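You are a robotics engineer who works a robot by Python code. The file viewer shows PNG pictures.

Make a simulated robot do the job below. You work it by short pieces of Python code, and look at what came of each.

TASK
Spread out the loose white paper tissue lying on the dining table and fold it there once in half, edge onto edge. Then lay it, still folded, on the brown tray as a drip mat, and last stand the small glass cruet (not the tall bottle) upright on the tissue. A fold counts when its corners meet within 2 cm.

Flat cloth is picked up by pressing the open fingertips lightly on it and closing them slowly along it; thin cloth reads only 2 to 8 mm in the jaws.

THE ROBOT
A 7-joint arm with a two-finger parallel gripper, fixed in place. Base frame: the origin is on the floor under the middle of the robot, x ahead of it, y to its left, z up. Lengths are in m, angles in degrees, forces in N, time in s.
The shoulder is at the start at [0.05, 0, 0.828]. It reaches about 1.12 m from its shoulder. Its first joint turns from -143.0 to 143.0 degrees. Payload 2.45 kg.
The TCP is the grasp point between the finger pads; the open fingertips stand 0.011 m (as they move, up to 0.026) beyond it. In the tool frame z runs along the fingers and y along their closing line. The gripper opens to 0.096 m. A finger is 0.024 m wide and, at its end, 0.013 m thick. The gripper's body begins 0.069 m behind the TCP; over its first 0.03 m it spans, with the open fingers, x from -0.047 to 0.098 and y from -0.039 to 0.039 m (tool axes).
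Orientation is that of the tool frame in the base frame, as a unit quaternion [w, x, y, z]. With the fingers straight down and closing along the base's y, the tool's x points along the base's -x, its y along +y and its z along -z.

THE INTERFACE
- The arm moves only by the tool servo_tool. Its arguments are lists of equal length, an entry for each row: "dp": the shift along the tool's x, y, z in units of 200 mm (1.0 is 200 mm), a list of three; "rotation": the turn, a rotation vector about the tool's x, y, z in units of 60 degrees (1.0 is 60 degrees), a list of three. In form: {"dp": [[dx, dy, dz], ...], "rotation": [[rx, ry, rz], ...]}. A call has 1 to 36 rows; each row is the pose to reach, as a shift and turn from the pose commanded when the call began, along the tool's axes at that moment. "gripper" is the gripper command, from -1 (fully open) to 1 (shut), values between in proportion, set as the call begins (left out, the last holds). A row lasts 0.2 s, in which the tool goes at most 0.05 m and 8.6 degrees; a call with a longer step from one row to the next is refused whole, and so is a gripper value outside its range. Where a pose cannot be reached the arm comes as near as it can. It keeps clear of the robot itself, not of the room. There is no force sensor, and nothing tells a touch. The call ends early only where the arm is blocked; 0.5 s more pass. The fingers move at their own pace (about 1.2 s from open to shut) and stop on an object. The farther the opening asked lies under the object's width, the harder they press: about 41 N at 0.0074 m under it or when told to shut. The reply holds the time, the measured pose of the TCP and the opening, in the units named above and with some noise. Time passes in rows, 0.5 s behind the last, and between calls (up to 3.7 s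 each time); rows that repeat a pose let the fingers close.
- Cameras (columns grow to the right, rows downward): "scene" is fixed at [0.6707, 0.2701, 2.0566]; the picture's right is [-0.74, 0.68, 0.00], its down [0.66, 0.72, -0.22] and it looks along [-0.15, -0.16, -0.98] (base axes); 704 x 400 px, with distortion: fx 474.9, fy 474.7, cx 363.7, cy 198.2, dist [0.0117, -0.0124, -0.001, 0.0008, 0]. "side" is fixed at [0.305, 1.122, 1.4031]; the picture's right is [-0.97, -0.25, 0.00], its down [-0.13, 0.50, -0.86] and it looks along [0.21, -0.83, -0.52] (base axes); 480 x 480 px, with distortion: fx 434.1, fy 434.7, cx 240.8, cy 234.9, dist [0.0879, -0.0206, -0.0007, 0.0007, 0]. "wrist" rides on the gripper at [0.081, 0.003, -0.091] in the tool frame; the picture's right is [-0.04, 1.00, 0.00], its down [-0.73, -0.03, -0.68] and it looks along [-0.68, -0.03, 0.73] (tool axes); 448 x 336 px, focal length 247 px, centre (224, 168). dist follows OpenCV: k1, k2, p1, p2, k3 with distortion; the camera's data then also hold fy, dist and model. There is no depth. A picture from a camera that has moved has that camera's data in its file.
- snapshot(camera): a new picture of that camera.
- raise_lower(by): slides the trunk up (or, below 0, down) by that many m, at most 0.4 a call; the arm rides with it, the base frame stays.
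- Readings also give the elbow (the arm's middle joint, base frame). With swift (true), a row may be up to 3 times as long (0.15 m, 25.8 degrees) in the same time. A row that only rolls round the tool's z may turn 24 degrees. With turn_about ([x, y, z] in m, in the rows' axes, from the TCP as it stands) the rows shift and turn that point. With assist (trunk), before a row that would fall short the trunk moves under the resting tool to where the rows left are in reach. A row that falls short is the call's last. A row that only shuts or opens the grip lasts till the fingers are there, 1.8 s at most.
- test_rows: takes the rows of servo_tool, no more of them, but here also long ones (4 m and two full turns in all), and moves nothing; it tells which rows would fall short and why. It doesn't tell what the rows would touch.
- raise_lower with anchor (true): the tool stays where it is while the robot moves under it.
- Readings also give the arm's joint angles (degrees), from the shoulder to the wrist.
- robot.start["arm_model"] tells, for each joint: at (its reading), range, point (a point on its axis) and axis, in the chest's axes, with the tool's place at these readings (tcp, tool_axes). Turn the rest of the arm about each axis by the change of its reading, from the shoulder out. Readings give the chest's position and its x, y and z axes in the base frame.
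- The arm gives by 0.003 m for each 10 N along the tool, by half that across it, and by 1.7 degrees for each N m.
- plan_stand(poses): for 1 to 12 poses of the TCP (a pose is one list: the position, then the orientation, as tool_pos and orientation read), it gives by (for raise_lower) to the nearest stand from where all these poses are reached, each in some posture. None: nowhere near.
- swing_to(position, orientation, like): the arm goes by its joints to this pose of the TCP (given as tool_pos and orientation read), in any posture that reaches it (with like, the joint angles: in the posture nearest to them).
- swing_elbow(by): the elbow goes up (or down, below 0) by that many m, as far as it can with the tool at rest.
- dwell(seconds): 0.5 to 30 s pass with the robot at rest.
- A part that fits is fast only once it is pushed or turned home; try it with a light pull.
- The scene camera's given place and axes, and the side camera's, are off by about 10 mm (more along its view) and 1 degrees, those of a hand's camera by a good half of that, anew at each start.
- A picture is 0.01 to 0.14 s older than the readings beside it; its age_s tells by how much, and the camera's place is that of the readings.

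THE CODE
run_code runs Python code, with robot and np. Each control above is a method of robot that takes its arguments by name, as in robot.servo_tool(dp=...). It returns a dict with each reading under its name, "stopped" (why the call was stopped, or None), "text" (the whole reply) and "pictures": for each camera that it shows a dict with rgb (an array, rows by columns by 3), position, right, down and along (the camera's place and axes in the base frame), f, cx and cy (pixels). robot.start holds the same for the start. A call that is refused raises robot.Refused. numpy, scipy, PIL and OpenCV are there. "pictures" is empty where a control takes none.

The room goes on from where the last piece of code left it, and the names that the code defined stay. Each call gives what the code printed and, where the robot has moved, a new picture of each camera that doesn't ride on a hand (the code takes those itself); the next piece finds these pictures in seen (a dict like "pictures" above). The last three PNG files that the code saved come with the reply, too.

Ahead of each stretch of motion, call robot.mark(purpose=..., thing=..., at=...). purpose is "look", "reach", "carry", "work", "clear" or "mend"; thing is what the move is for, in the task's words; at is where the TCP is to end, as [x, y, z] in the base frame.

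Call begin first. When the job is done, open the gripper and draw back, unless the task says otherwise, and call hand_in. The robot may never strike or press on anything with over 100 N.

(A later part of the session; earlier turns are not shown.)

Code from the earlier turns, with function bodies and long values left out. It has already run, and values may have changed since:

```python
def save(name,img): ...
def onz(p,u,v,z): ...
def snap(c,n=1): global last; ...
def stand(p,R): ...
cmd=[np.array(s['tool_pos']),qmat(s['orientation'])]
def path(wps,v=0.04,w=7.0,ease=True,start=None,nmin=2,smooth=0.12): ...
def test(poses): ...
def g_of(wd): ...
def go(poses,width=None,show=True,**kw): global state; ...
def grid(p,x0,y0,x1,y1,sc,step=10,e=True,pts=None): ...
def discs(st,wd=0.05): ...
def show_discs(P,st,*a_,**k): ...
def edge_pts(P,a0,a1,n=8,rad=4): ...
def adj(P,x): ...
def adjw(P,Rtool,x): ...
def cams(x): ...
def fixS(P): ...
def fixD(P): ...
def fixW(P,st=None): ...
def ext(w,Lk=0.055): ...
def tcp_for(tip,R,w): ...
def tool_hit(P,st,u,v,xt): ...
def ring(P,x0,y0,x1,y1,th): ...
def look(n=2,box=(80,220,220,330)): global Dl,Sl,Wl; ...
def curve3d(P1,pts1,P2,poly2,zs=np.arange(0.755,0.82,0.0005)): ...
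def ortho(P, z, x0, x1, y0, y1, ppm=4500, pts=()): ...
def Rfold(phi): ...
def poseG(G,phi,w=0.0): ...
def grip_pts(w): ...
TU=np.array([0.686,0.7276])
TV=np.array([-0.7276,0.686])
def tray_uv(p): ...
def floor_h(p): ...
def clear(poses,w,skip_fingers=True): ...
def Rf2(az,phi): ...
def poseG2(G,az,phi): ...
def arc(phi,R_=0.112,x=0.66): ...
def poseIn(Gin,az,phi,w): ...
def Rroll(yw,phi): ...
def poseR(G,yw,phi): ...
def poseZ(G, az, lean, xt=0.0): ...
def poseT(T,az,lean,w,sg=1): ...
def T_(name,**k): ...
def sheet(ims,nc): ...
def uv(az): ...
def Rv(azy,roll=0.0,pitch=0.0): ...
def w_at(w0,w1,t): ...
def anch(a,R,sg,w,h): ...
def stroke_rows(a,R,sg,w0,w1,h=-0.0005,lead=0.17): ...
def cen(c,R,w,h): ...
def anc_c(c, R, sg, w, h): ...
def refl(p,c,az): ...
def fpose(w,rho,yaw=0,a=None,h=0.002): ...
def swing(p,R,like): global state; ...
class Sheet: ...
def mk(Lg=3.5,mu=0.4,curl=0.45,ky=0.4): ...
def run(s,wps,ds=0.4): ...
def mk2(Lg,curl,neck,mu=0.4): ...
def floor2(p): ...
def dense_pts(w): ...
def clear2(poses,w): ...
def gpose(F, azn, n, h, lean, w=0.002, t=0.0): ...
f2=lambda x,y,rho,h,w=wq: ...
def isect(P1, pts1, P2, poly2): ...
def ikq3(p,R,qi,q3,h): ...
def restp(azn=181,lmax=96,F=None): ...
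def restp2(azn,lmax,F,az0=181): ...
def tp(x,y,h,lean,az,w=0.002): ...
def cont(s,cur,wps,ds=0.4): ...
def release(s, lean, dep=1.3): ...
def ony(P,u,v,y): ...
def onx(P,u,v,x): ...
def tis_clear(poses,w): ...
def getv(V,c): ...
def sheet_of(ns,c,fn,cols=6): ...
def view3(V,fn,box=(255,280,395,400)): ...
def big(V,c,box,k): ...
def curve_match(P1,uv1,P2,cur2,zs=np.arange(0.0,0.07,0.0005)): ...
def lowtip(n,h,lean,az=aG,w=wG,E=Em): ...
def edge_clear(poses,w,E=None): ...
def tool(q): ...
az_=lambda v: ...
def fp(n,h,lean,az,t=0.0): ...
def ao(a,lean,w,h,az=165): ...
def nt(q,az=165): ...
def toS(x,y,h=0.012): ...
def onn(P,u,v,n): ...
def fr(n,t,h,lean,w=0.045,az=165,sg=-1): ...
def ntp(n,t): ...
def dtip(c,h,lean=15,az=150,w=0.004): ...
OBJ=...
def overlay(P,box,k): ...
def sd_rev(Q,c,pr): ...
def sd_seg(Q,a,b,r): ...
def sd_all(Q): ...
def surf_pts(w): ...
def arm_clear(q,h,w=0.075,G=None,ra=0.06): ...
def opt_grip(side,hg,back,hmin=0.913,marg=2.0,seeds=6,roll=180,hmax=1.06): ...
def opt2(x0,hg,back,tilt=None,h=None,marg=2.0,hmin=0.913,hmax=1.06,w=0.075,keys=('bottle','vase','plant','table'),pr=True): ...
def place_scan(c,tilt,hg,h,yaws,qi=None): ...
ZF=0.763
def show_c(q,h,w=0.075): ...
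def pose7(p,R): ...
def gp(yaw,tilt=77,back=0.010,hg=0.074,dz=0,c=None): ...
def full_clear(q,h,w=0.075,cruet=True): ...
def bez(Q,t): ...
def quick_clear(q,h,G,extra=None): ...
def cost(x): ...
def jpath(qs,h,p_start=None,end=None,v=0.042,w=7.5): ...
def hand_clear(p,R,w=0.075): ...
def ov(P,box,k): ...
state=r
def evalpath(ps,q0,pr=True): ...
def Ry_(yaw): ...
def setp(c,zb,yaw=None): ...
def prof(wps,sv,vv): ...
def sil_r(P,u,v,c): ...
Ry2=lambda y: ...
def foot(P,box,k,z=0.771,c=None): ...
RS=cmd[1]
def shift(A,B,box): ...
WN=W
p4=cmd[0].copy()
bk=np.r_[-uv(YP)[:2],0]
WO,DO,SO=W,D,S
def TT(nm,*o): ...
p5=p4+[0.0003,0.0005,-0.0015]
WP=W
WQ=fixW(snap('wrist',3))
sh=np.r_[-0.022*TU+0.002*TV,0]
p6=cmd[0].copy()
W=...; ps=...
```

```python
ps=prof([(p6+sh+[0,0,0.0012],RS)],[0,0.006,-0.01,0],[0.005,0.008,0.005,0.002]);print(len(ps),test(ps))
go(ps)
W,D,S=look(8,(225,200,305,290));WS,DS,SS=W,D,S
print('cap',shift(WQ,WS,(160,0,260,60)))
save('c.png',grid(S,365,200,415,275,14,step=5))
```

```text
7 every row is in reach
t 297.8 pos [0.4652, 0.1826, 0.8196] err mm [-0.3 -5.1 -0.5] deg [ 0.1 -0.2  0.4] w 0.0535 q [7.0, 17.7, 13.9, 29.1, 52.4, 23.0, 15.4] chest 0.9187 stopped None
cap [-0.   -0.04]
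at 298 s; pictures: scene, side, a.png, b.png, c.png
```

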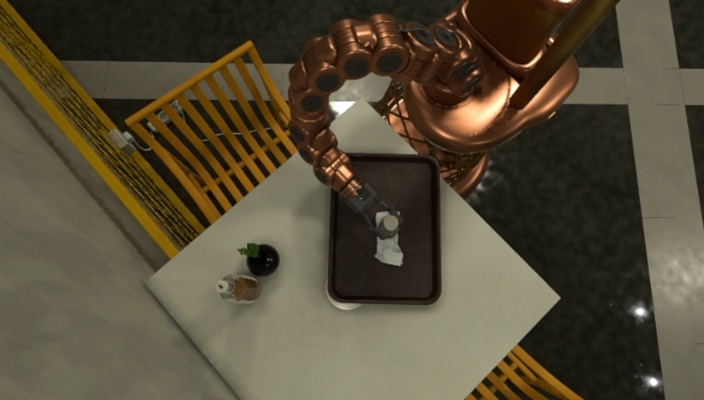

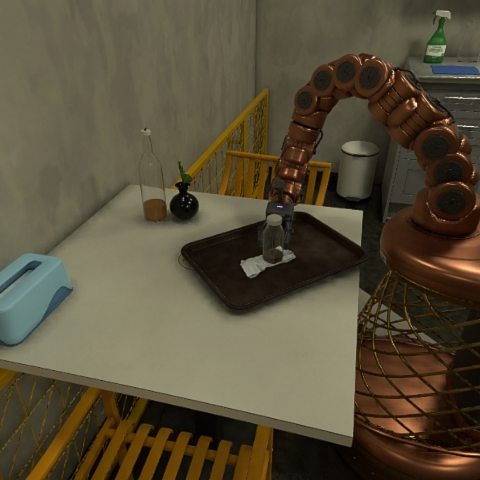

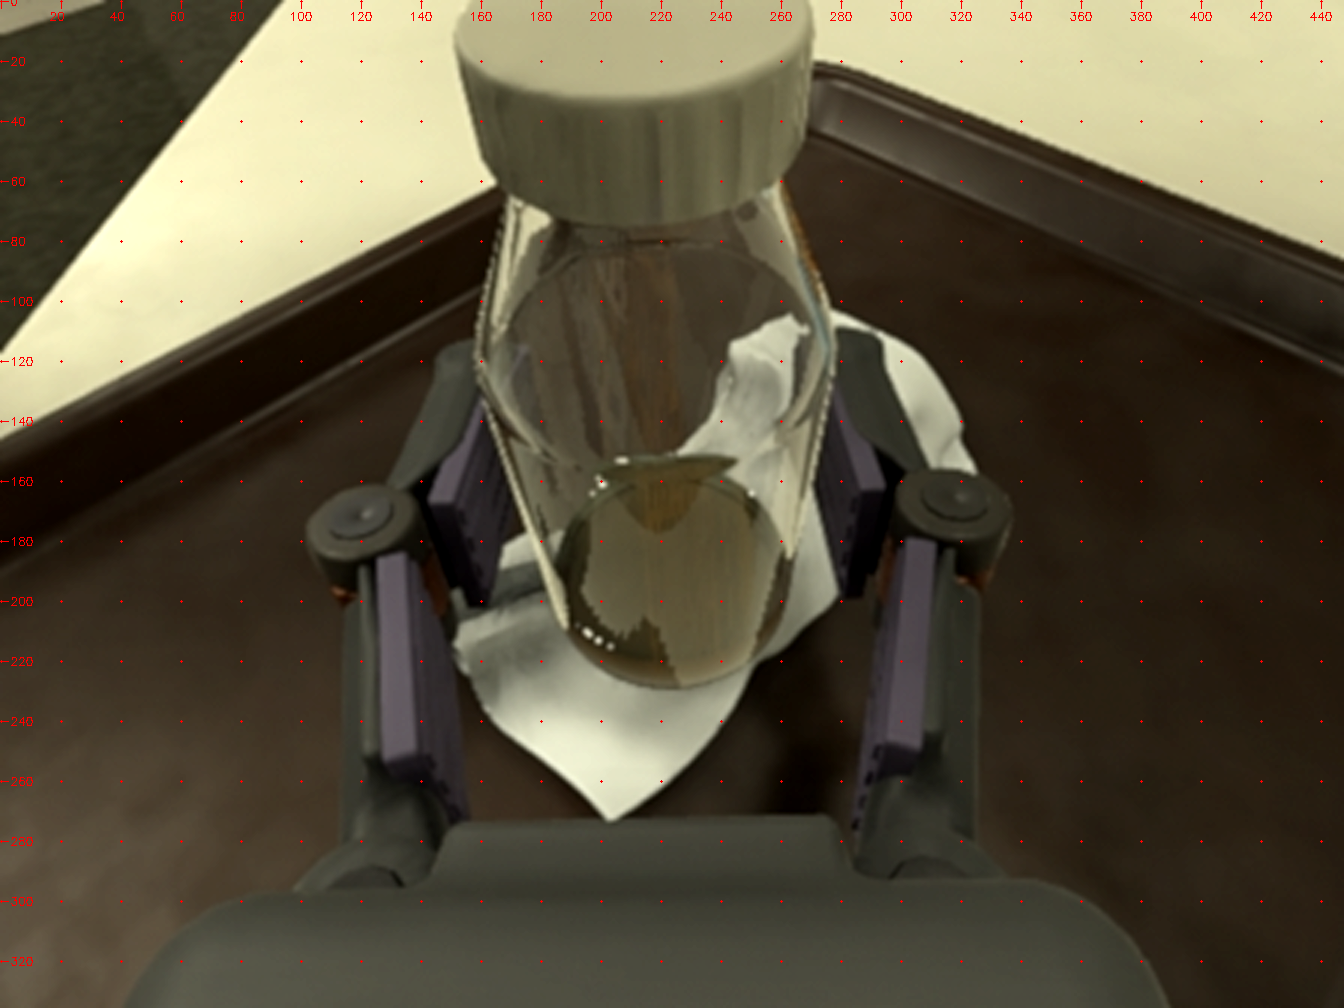

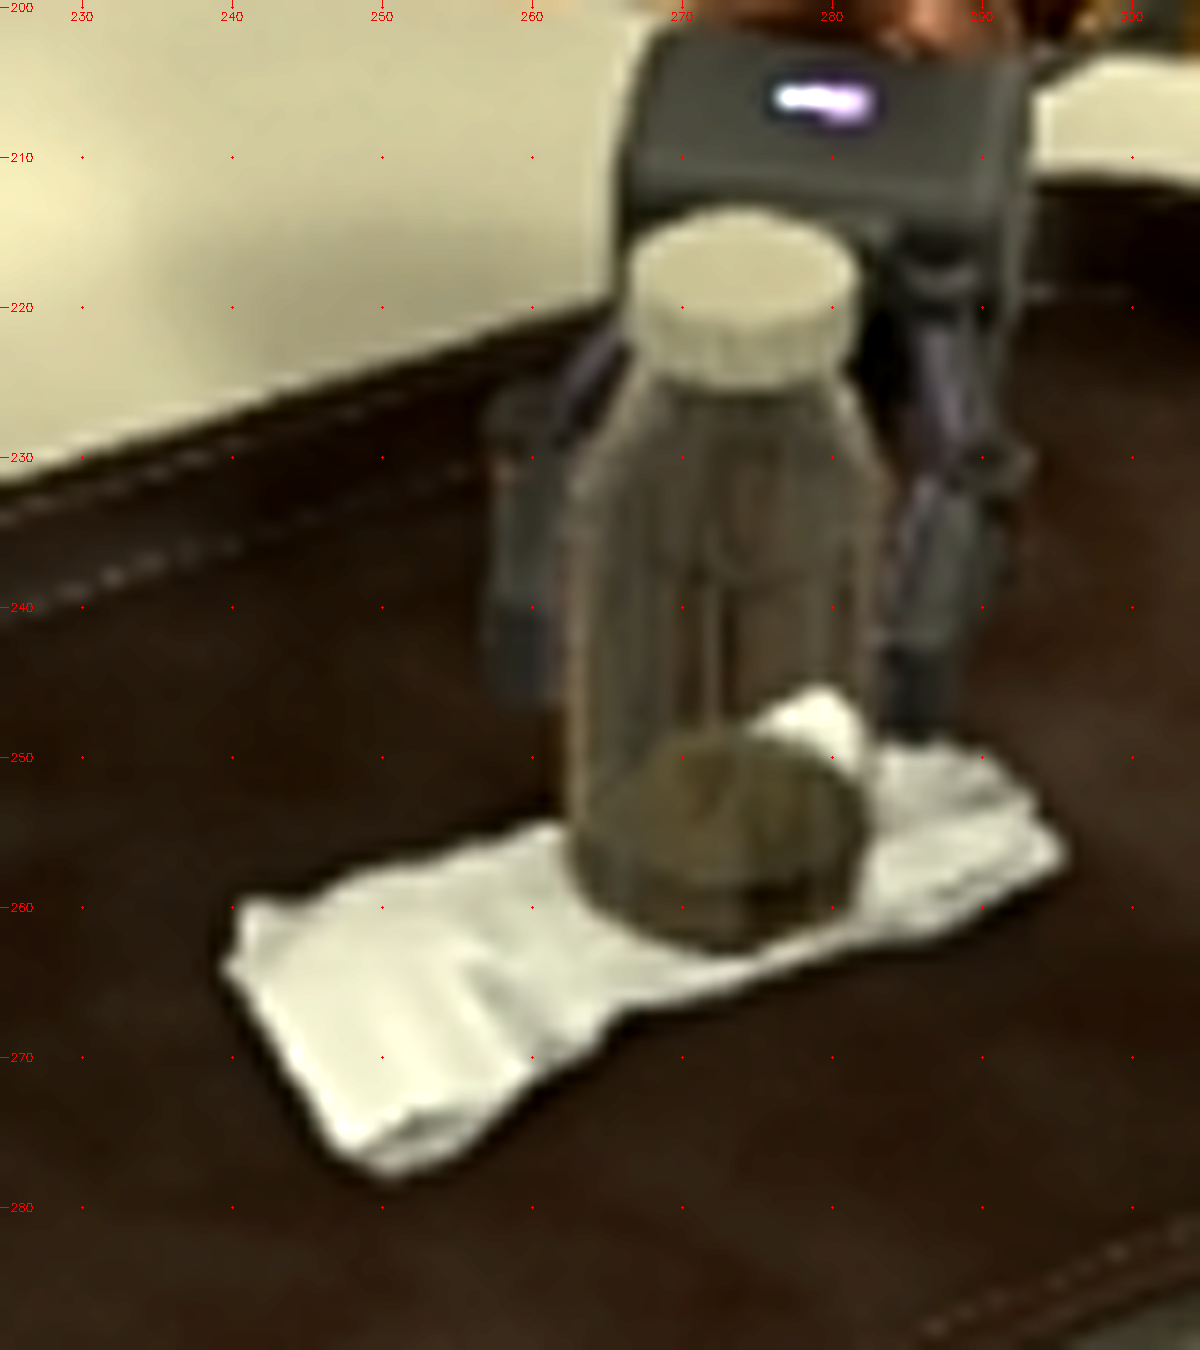

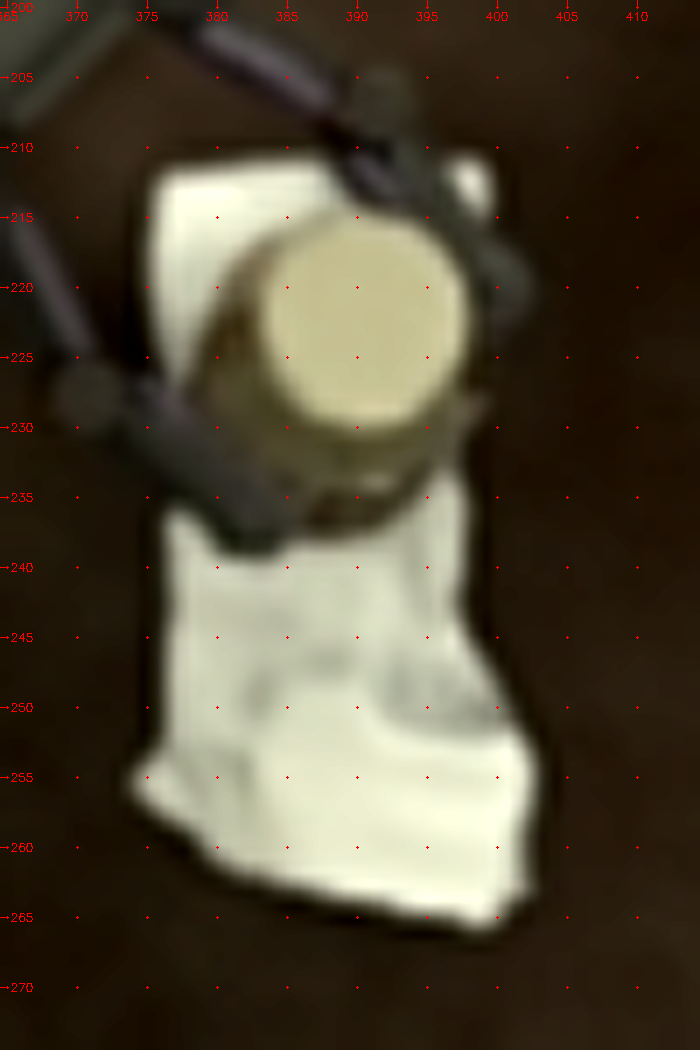

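```python
p7=cmd[0].copy()
pE=p7+bk*0.085+[0,0,0.04]
robot.mark(purpose='clear',thing='small glass cruet',at=[float(x) for x in pE])
ps=[(p7,RS)]+path([(p7+bk*0.03+[0,0,0.008],RS),(pE,RS)],v=0.022);print(len(ps),test(ps))
go(ps,gripper=-1.0)
W,D,S=look(10,(225,200,305,290));WT,DT,ST=W,D,S
save('c.png',grid(S,365,200,415,275,14,step=5))
```

```text
8 every row is in reach
t 300.8 pos [0.4671, 0.0975, 0.8607] err mm [-1.4 -5.3  0.6] deg [ 0.  -0.2  0.3] w 0.0961 q [19.7, 16.3, 8.9, 28.0, 48.7, 26.7, 21.3] chest 0.9187 stopped None
at 301 s; pictures: scene, side, a.png, b.png, c.png
```

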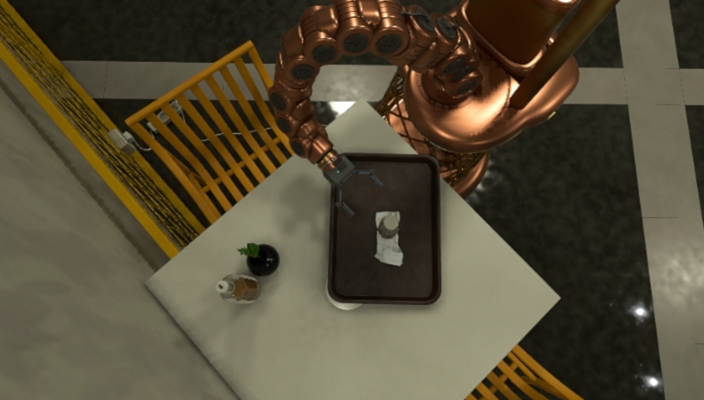

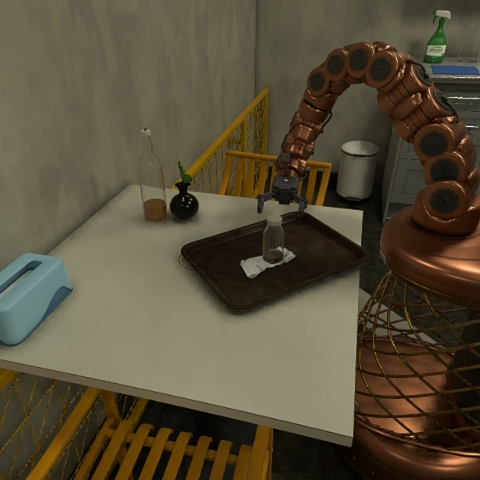

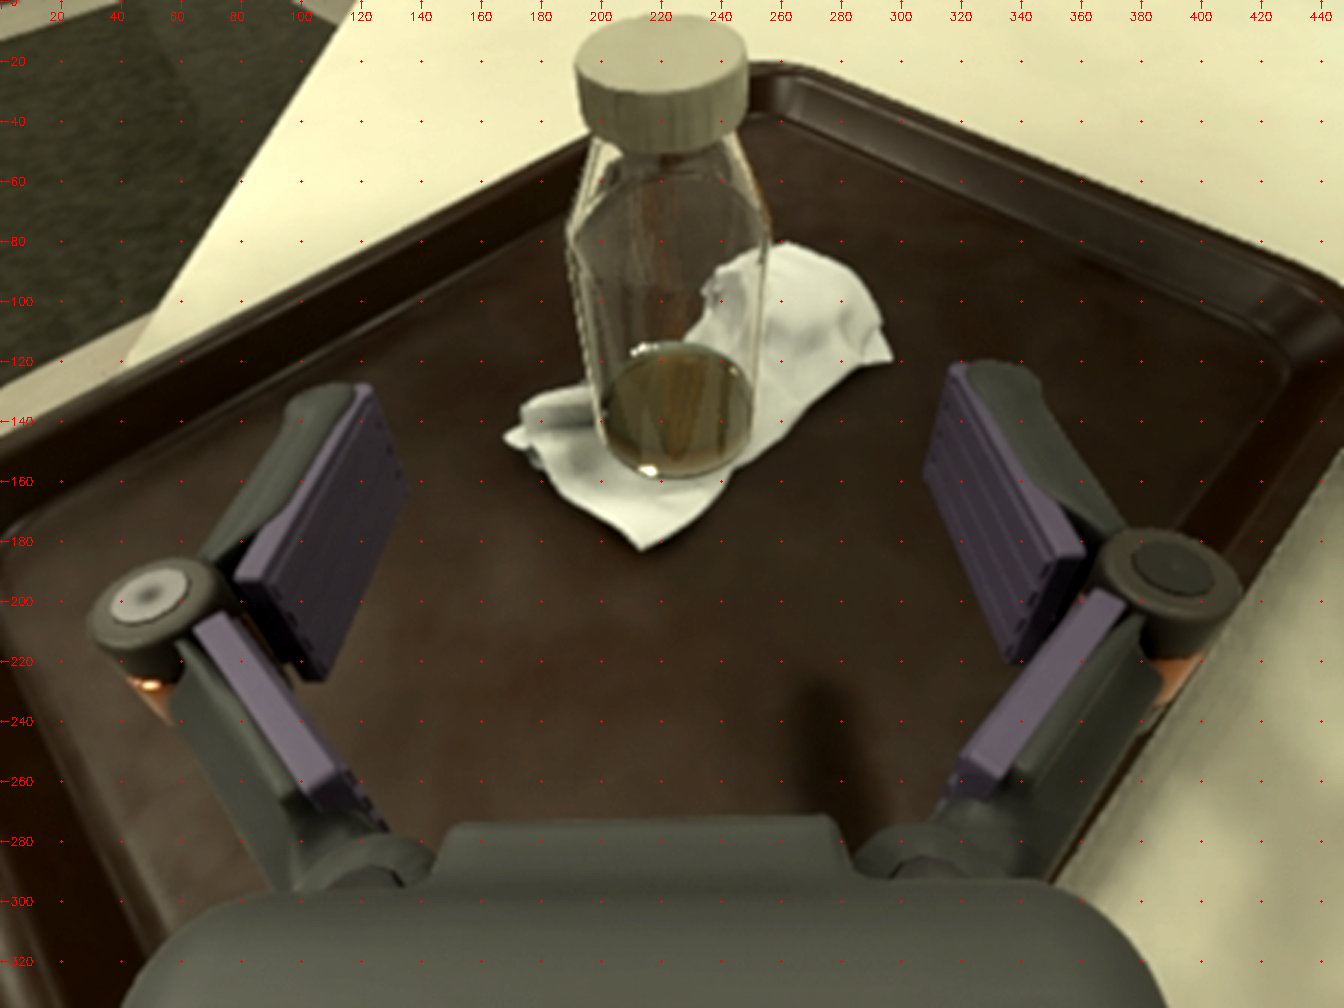

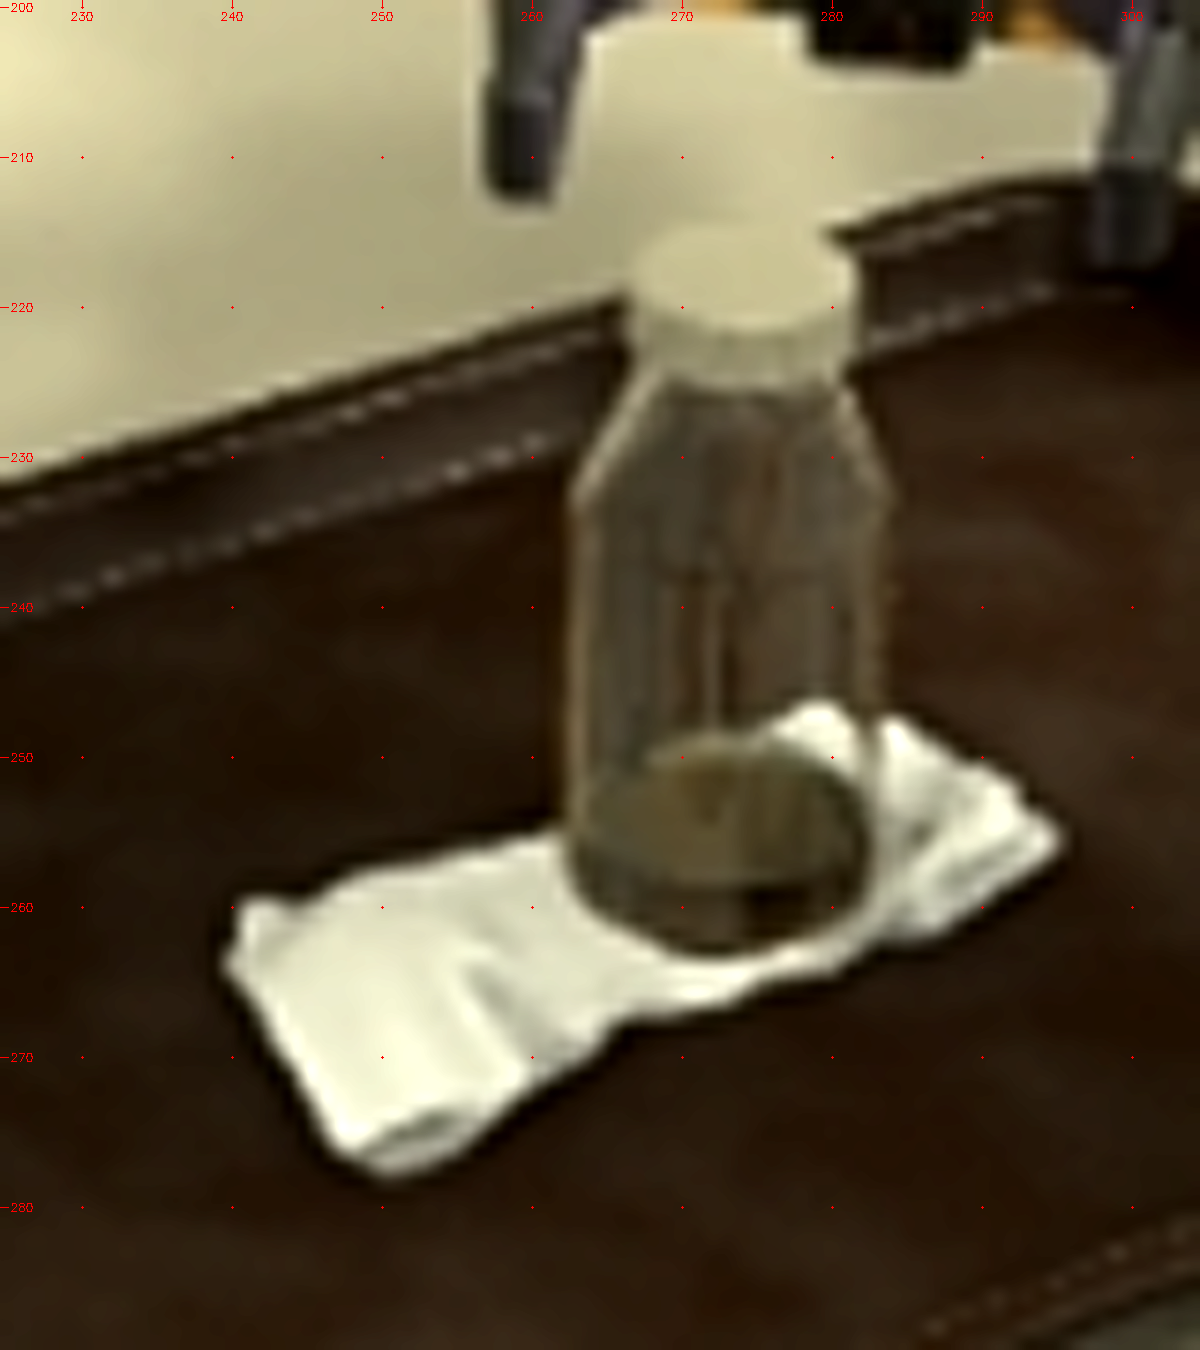

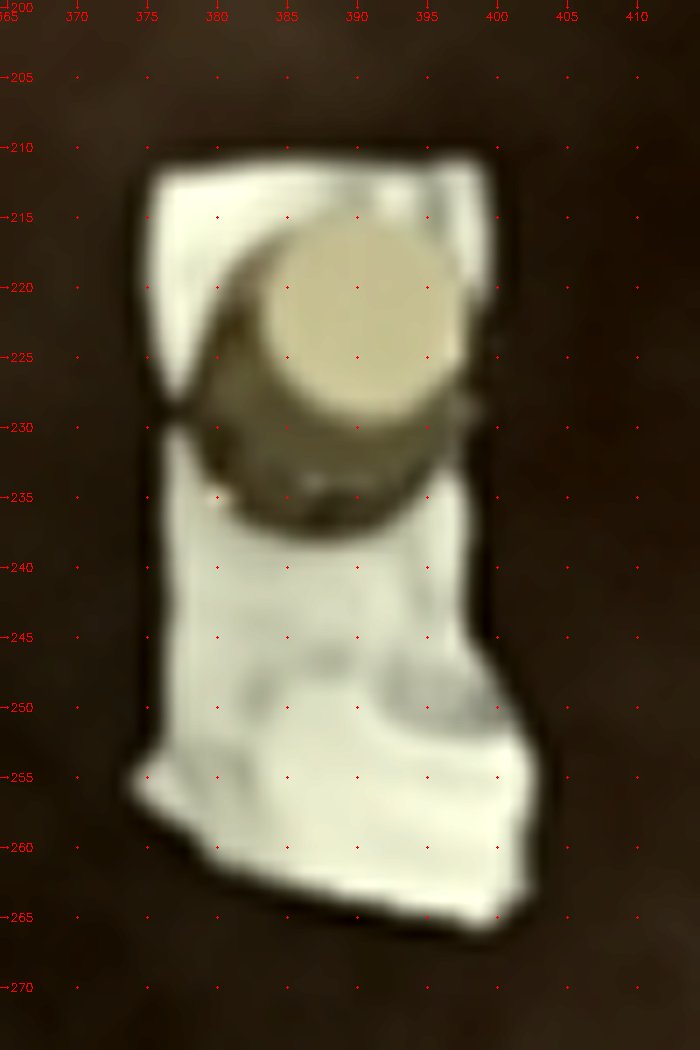

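```python
WO,DO,SO=WT,DT,ST
save('a.png',np.hstack([grid(WT,160,120,215,175,12,step=5),grid(DT,277,240,302,268,24,step=5)[:660]]))
A_=TT('A',(WT,173.3,135),(DT,292.7,252.6));Do_=TT('D outer',(WT,167.3,145),(DT,295.2,255.3));Dt_=TT('D tip',(WT,174,150),(DT,292.5,254.5))
B_=TT('B',(ST,399.3,265.7),(DT,247.2,276));C_=TT('C',(ST,402.5,263),(DT,250.3,277.8))
print('gaps',np.linalg.norm(A_-Do_),np.linalg.norm(A_-Dt_),np.linalg.norm(B_-C_))
cap=TT('cap',(WT,220,17.5),(ST,390.5,222.3),(DT,274.2,218))
near=onz(WT,224.5,159.3,ZF);print('base near rim',near,'-> centre',near[:2]+0.026*(near[:2]-WT['position'][:2])/np.linalg.norm(near[:2]-WT['position'][:2]))
s0=robot.start['pictures']
save('b.png',np.vstack([np.hstack([s0['scene']['rgb'],ST['rgb']]),np.hstack([np.pad(s0['side']['rgb'],((0,0),(0,224),(0,0))),np.pad(DT['rgb'],((0,0),(0,224),(0,0)))])]))
```

```text
A [0.415  0.1821 0.7817] h over floor 19 [0.2 0.2] side px [292.8 252.6] scene px [398.2 213.2]
D outer [0.4081 0.1779 0.7719] h over floor 9 [0.6 0.6] side px [295.5 255.3] scene px [398.6 211.2]
D tip [0.4155 0.1731 0.7701] h over floor 7 [0.9 0.9] side px [292.9 254.5] scene px [395.5 211.8]
B [0.51   0.2883 0.7649] h over floor 2 [0.6 0.6] side px [247. 276.] scene px [399.4 265.5]
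C [0.5    0.2895 0.7625] h over floor -0 [1.3 1.3] side px [250.9 277.7] scene px [402.3 263.4]
gaps 0.012674079521984124 0.014670209489069257 0.01039354843731016
cap [0.4647 0.1933 0.8816] h over floor 119 [1.3 0.9 0.9] side px [274.4 218.3] scene px [390.5 222. ]
base near rim [0.4638 0.1673 0.763 ] -> centre [0.4621 0.1933]
at 301 s; pictures: a.png, b.png
```

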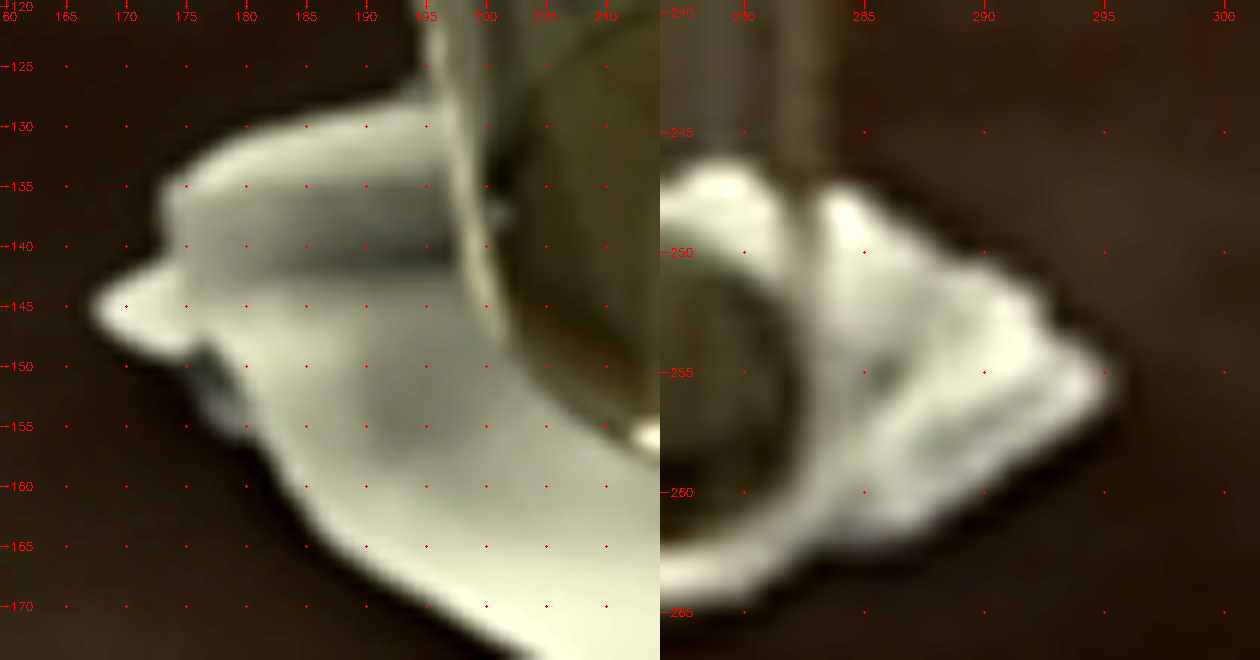

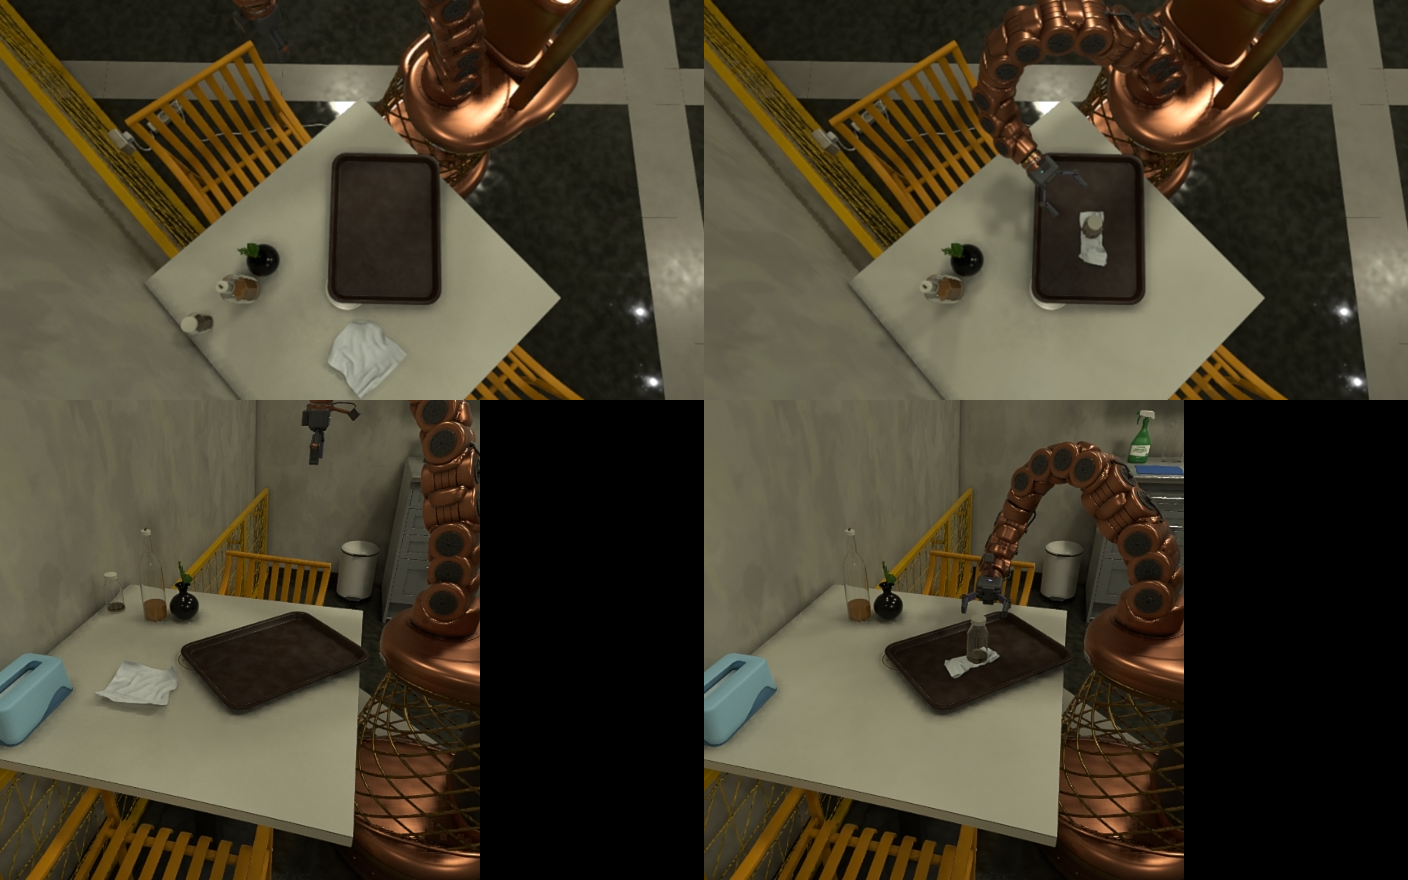

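```python
pE2=cmd[0]+bk*0.04+[0,0,0.07]
robot.mark(purpose='clear',thing='small glass cruet',at=[float(x) for x in pE2])
ps=path([(pE2,RS)],v=0.03);tx=test(ps);print(len(ps),tx)
if tx.startswith('every'): go(ps)
W,D,S=look(8,(225,200,305,290))
print('side shift near end',shift(DT,D,(280,242,300,266)),'far end',shift(DT,D,(236,255,262,282)),'scene',shift(ST,S,(368,205,408,270)))
```

```text
5 every row is in reach
t 302.2 pos [0.4695, 0.0573, 0.9311] err mm [-0.3 -5.5  1. ] deg [ 0.1 -0.2  0.1] w 0.0961 q [25.0, 13.6, 7.1, 27.0, 47.2, 29.8, 29.8] chest 0.9187 stopped None
side shift near end [-0.03 -0.01] far end [-0.01 -0.03] scene [-0.04 -0.05]
at 302 s; pictures: scene, side, a.png, b.png
```

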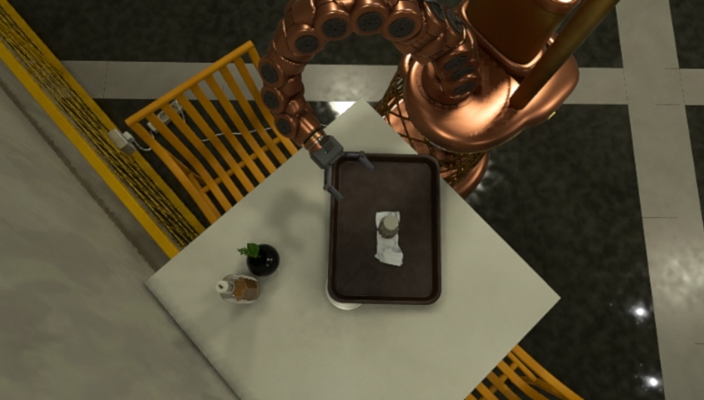

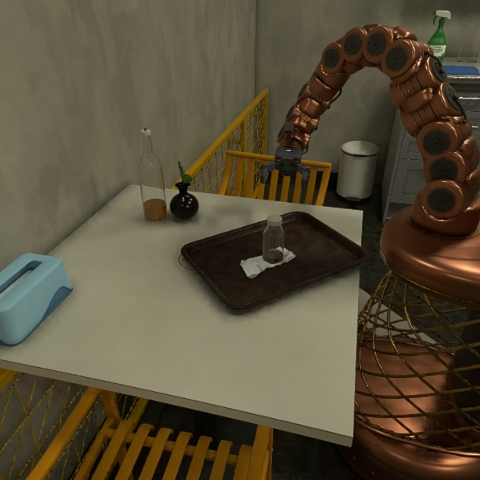

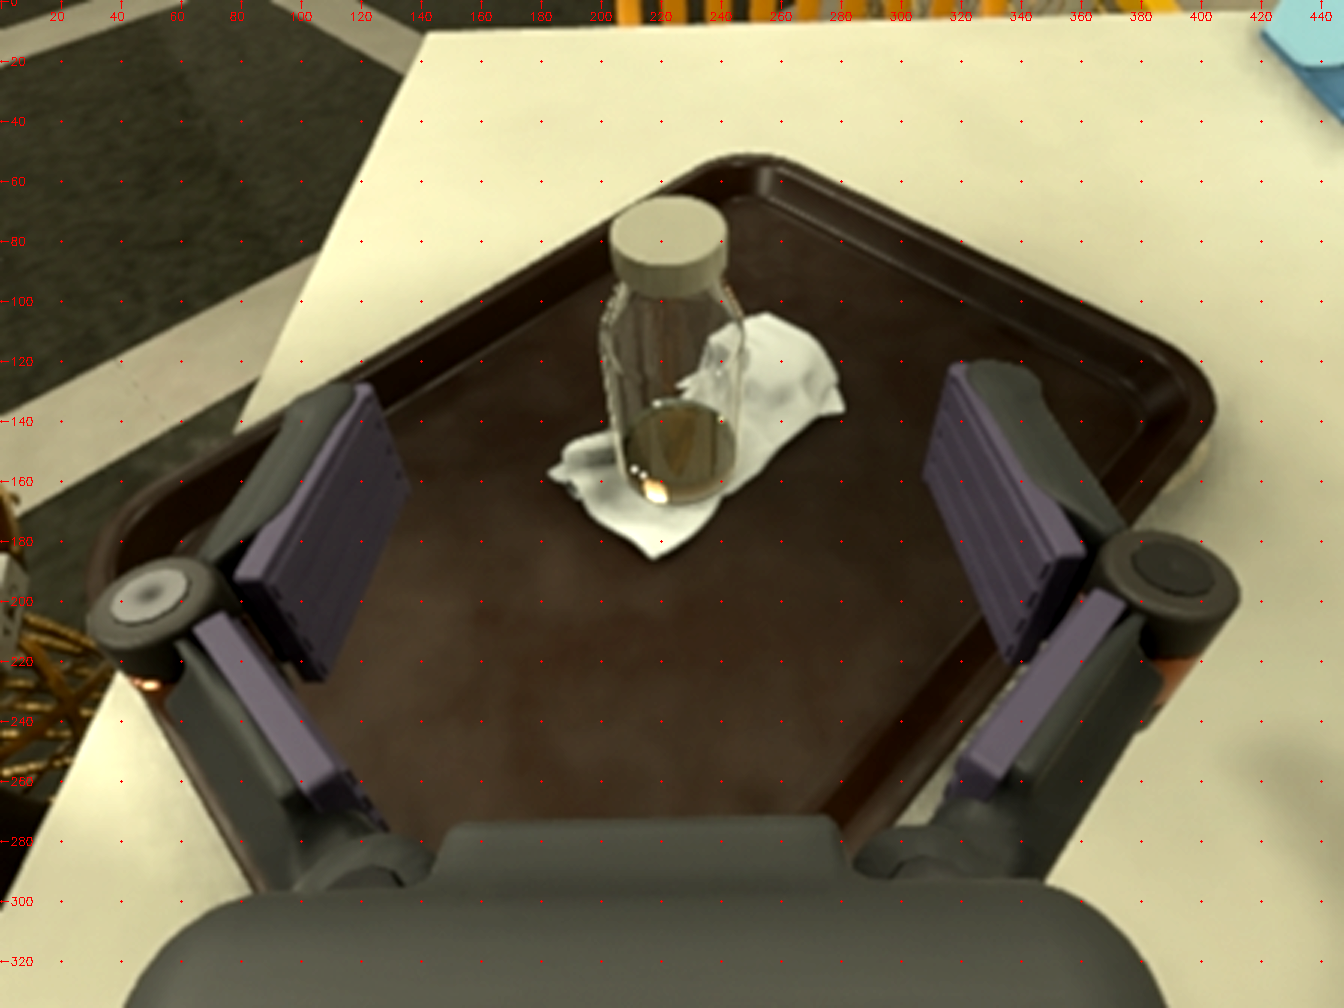

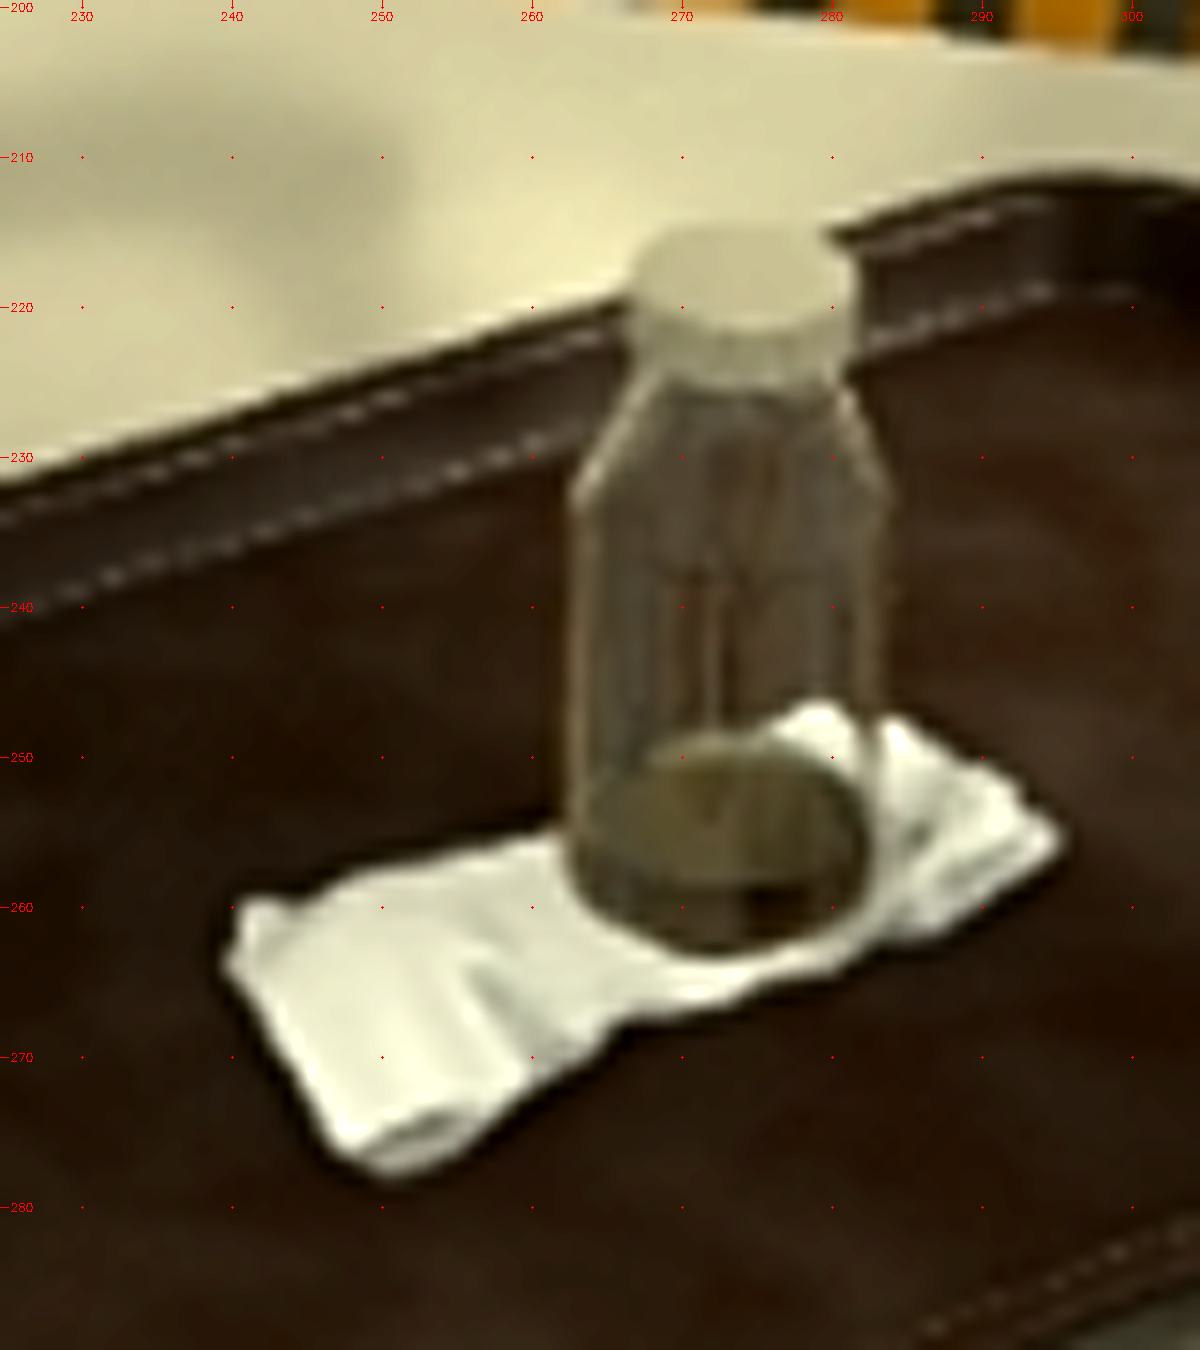

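Request:
hand_in()

```text
Handed in.
```

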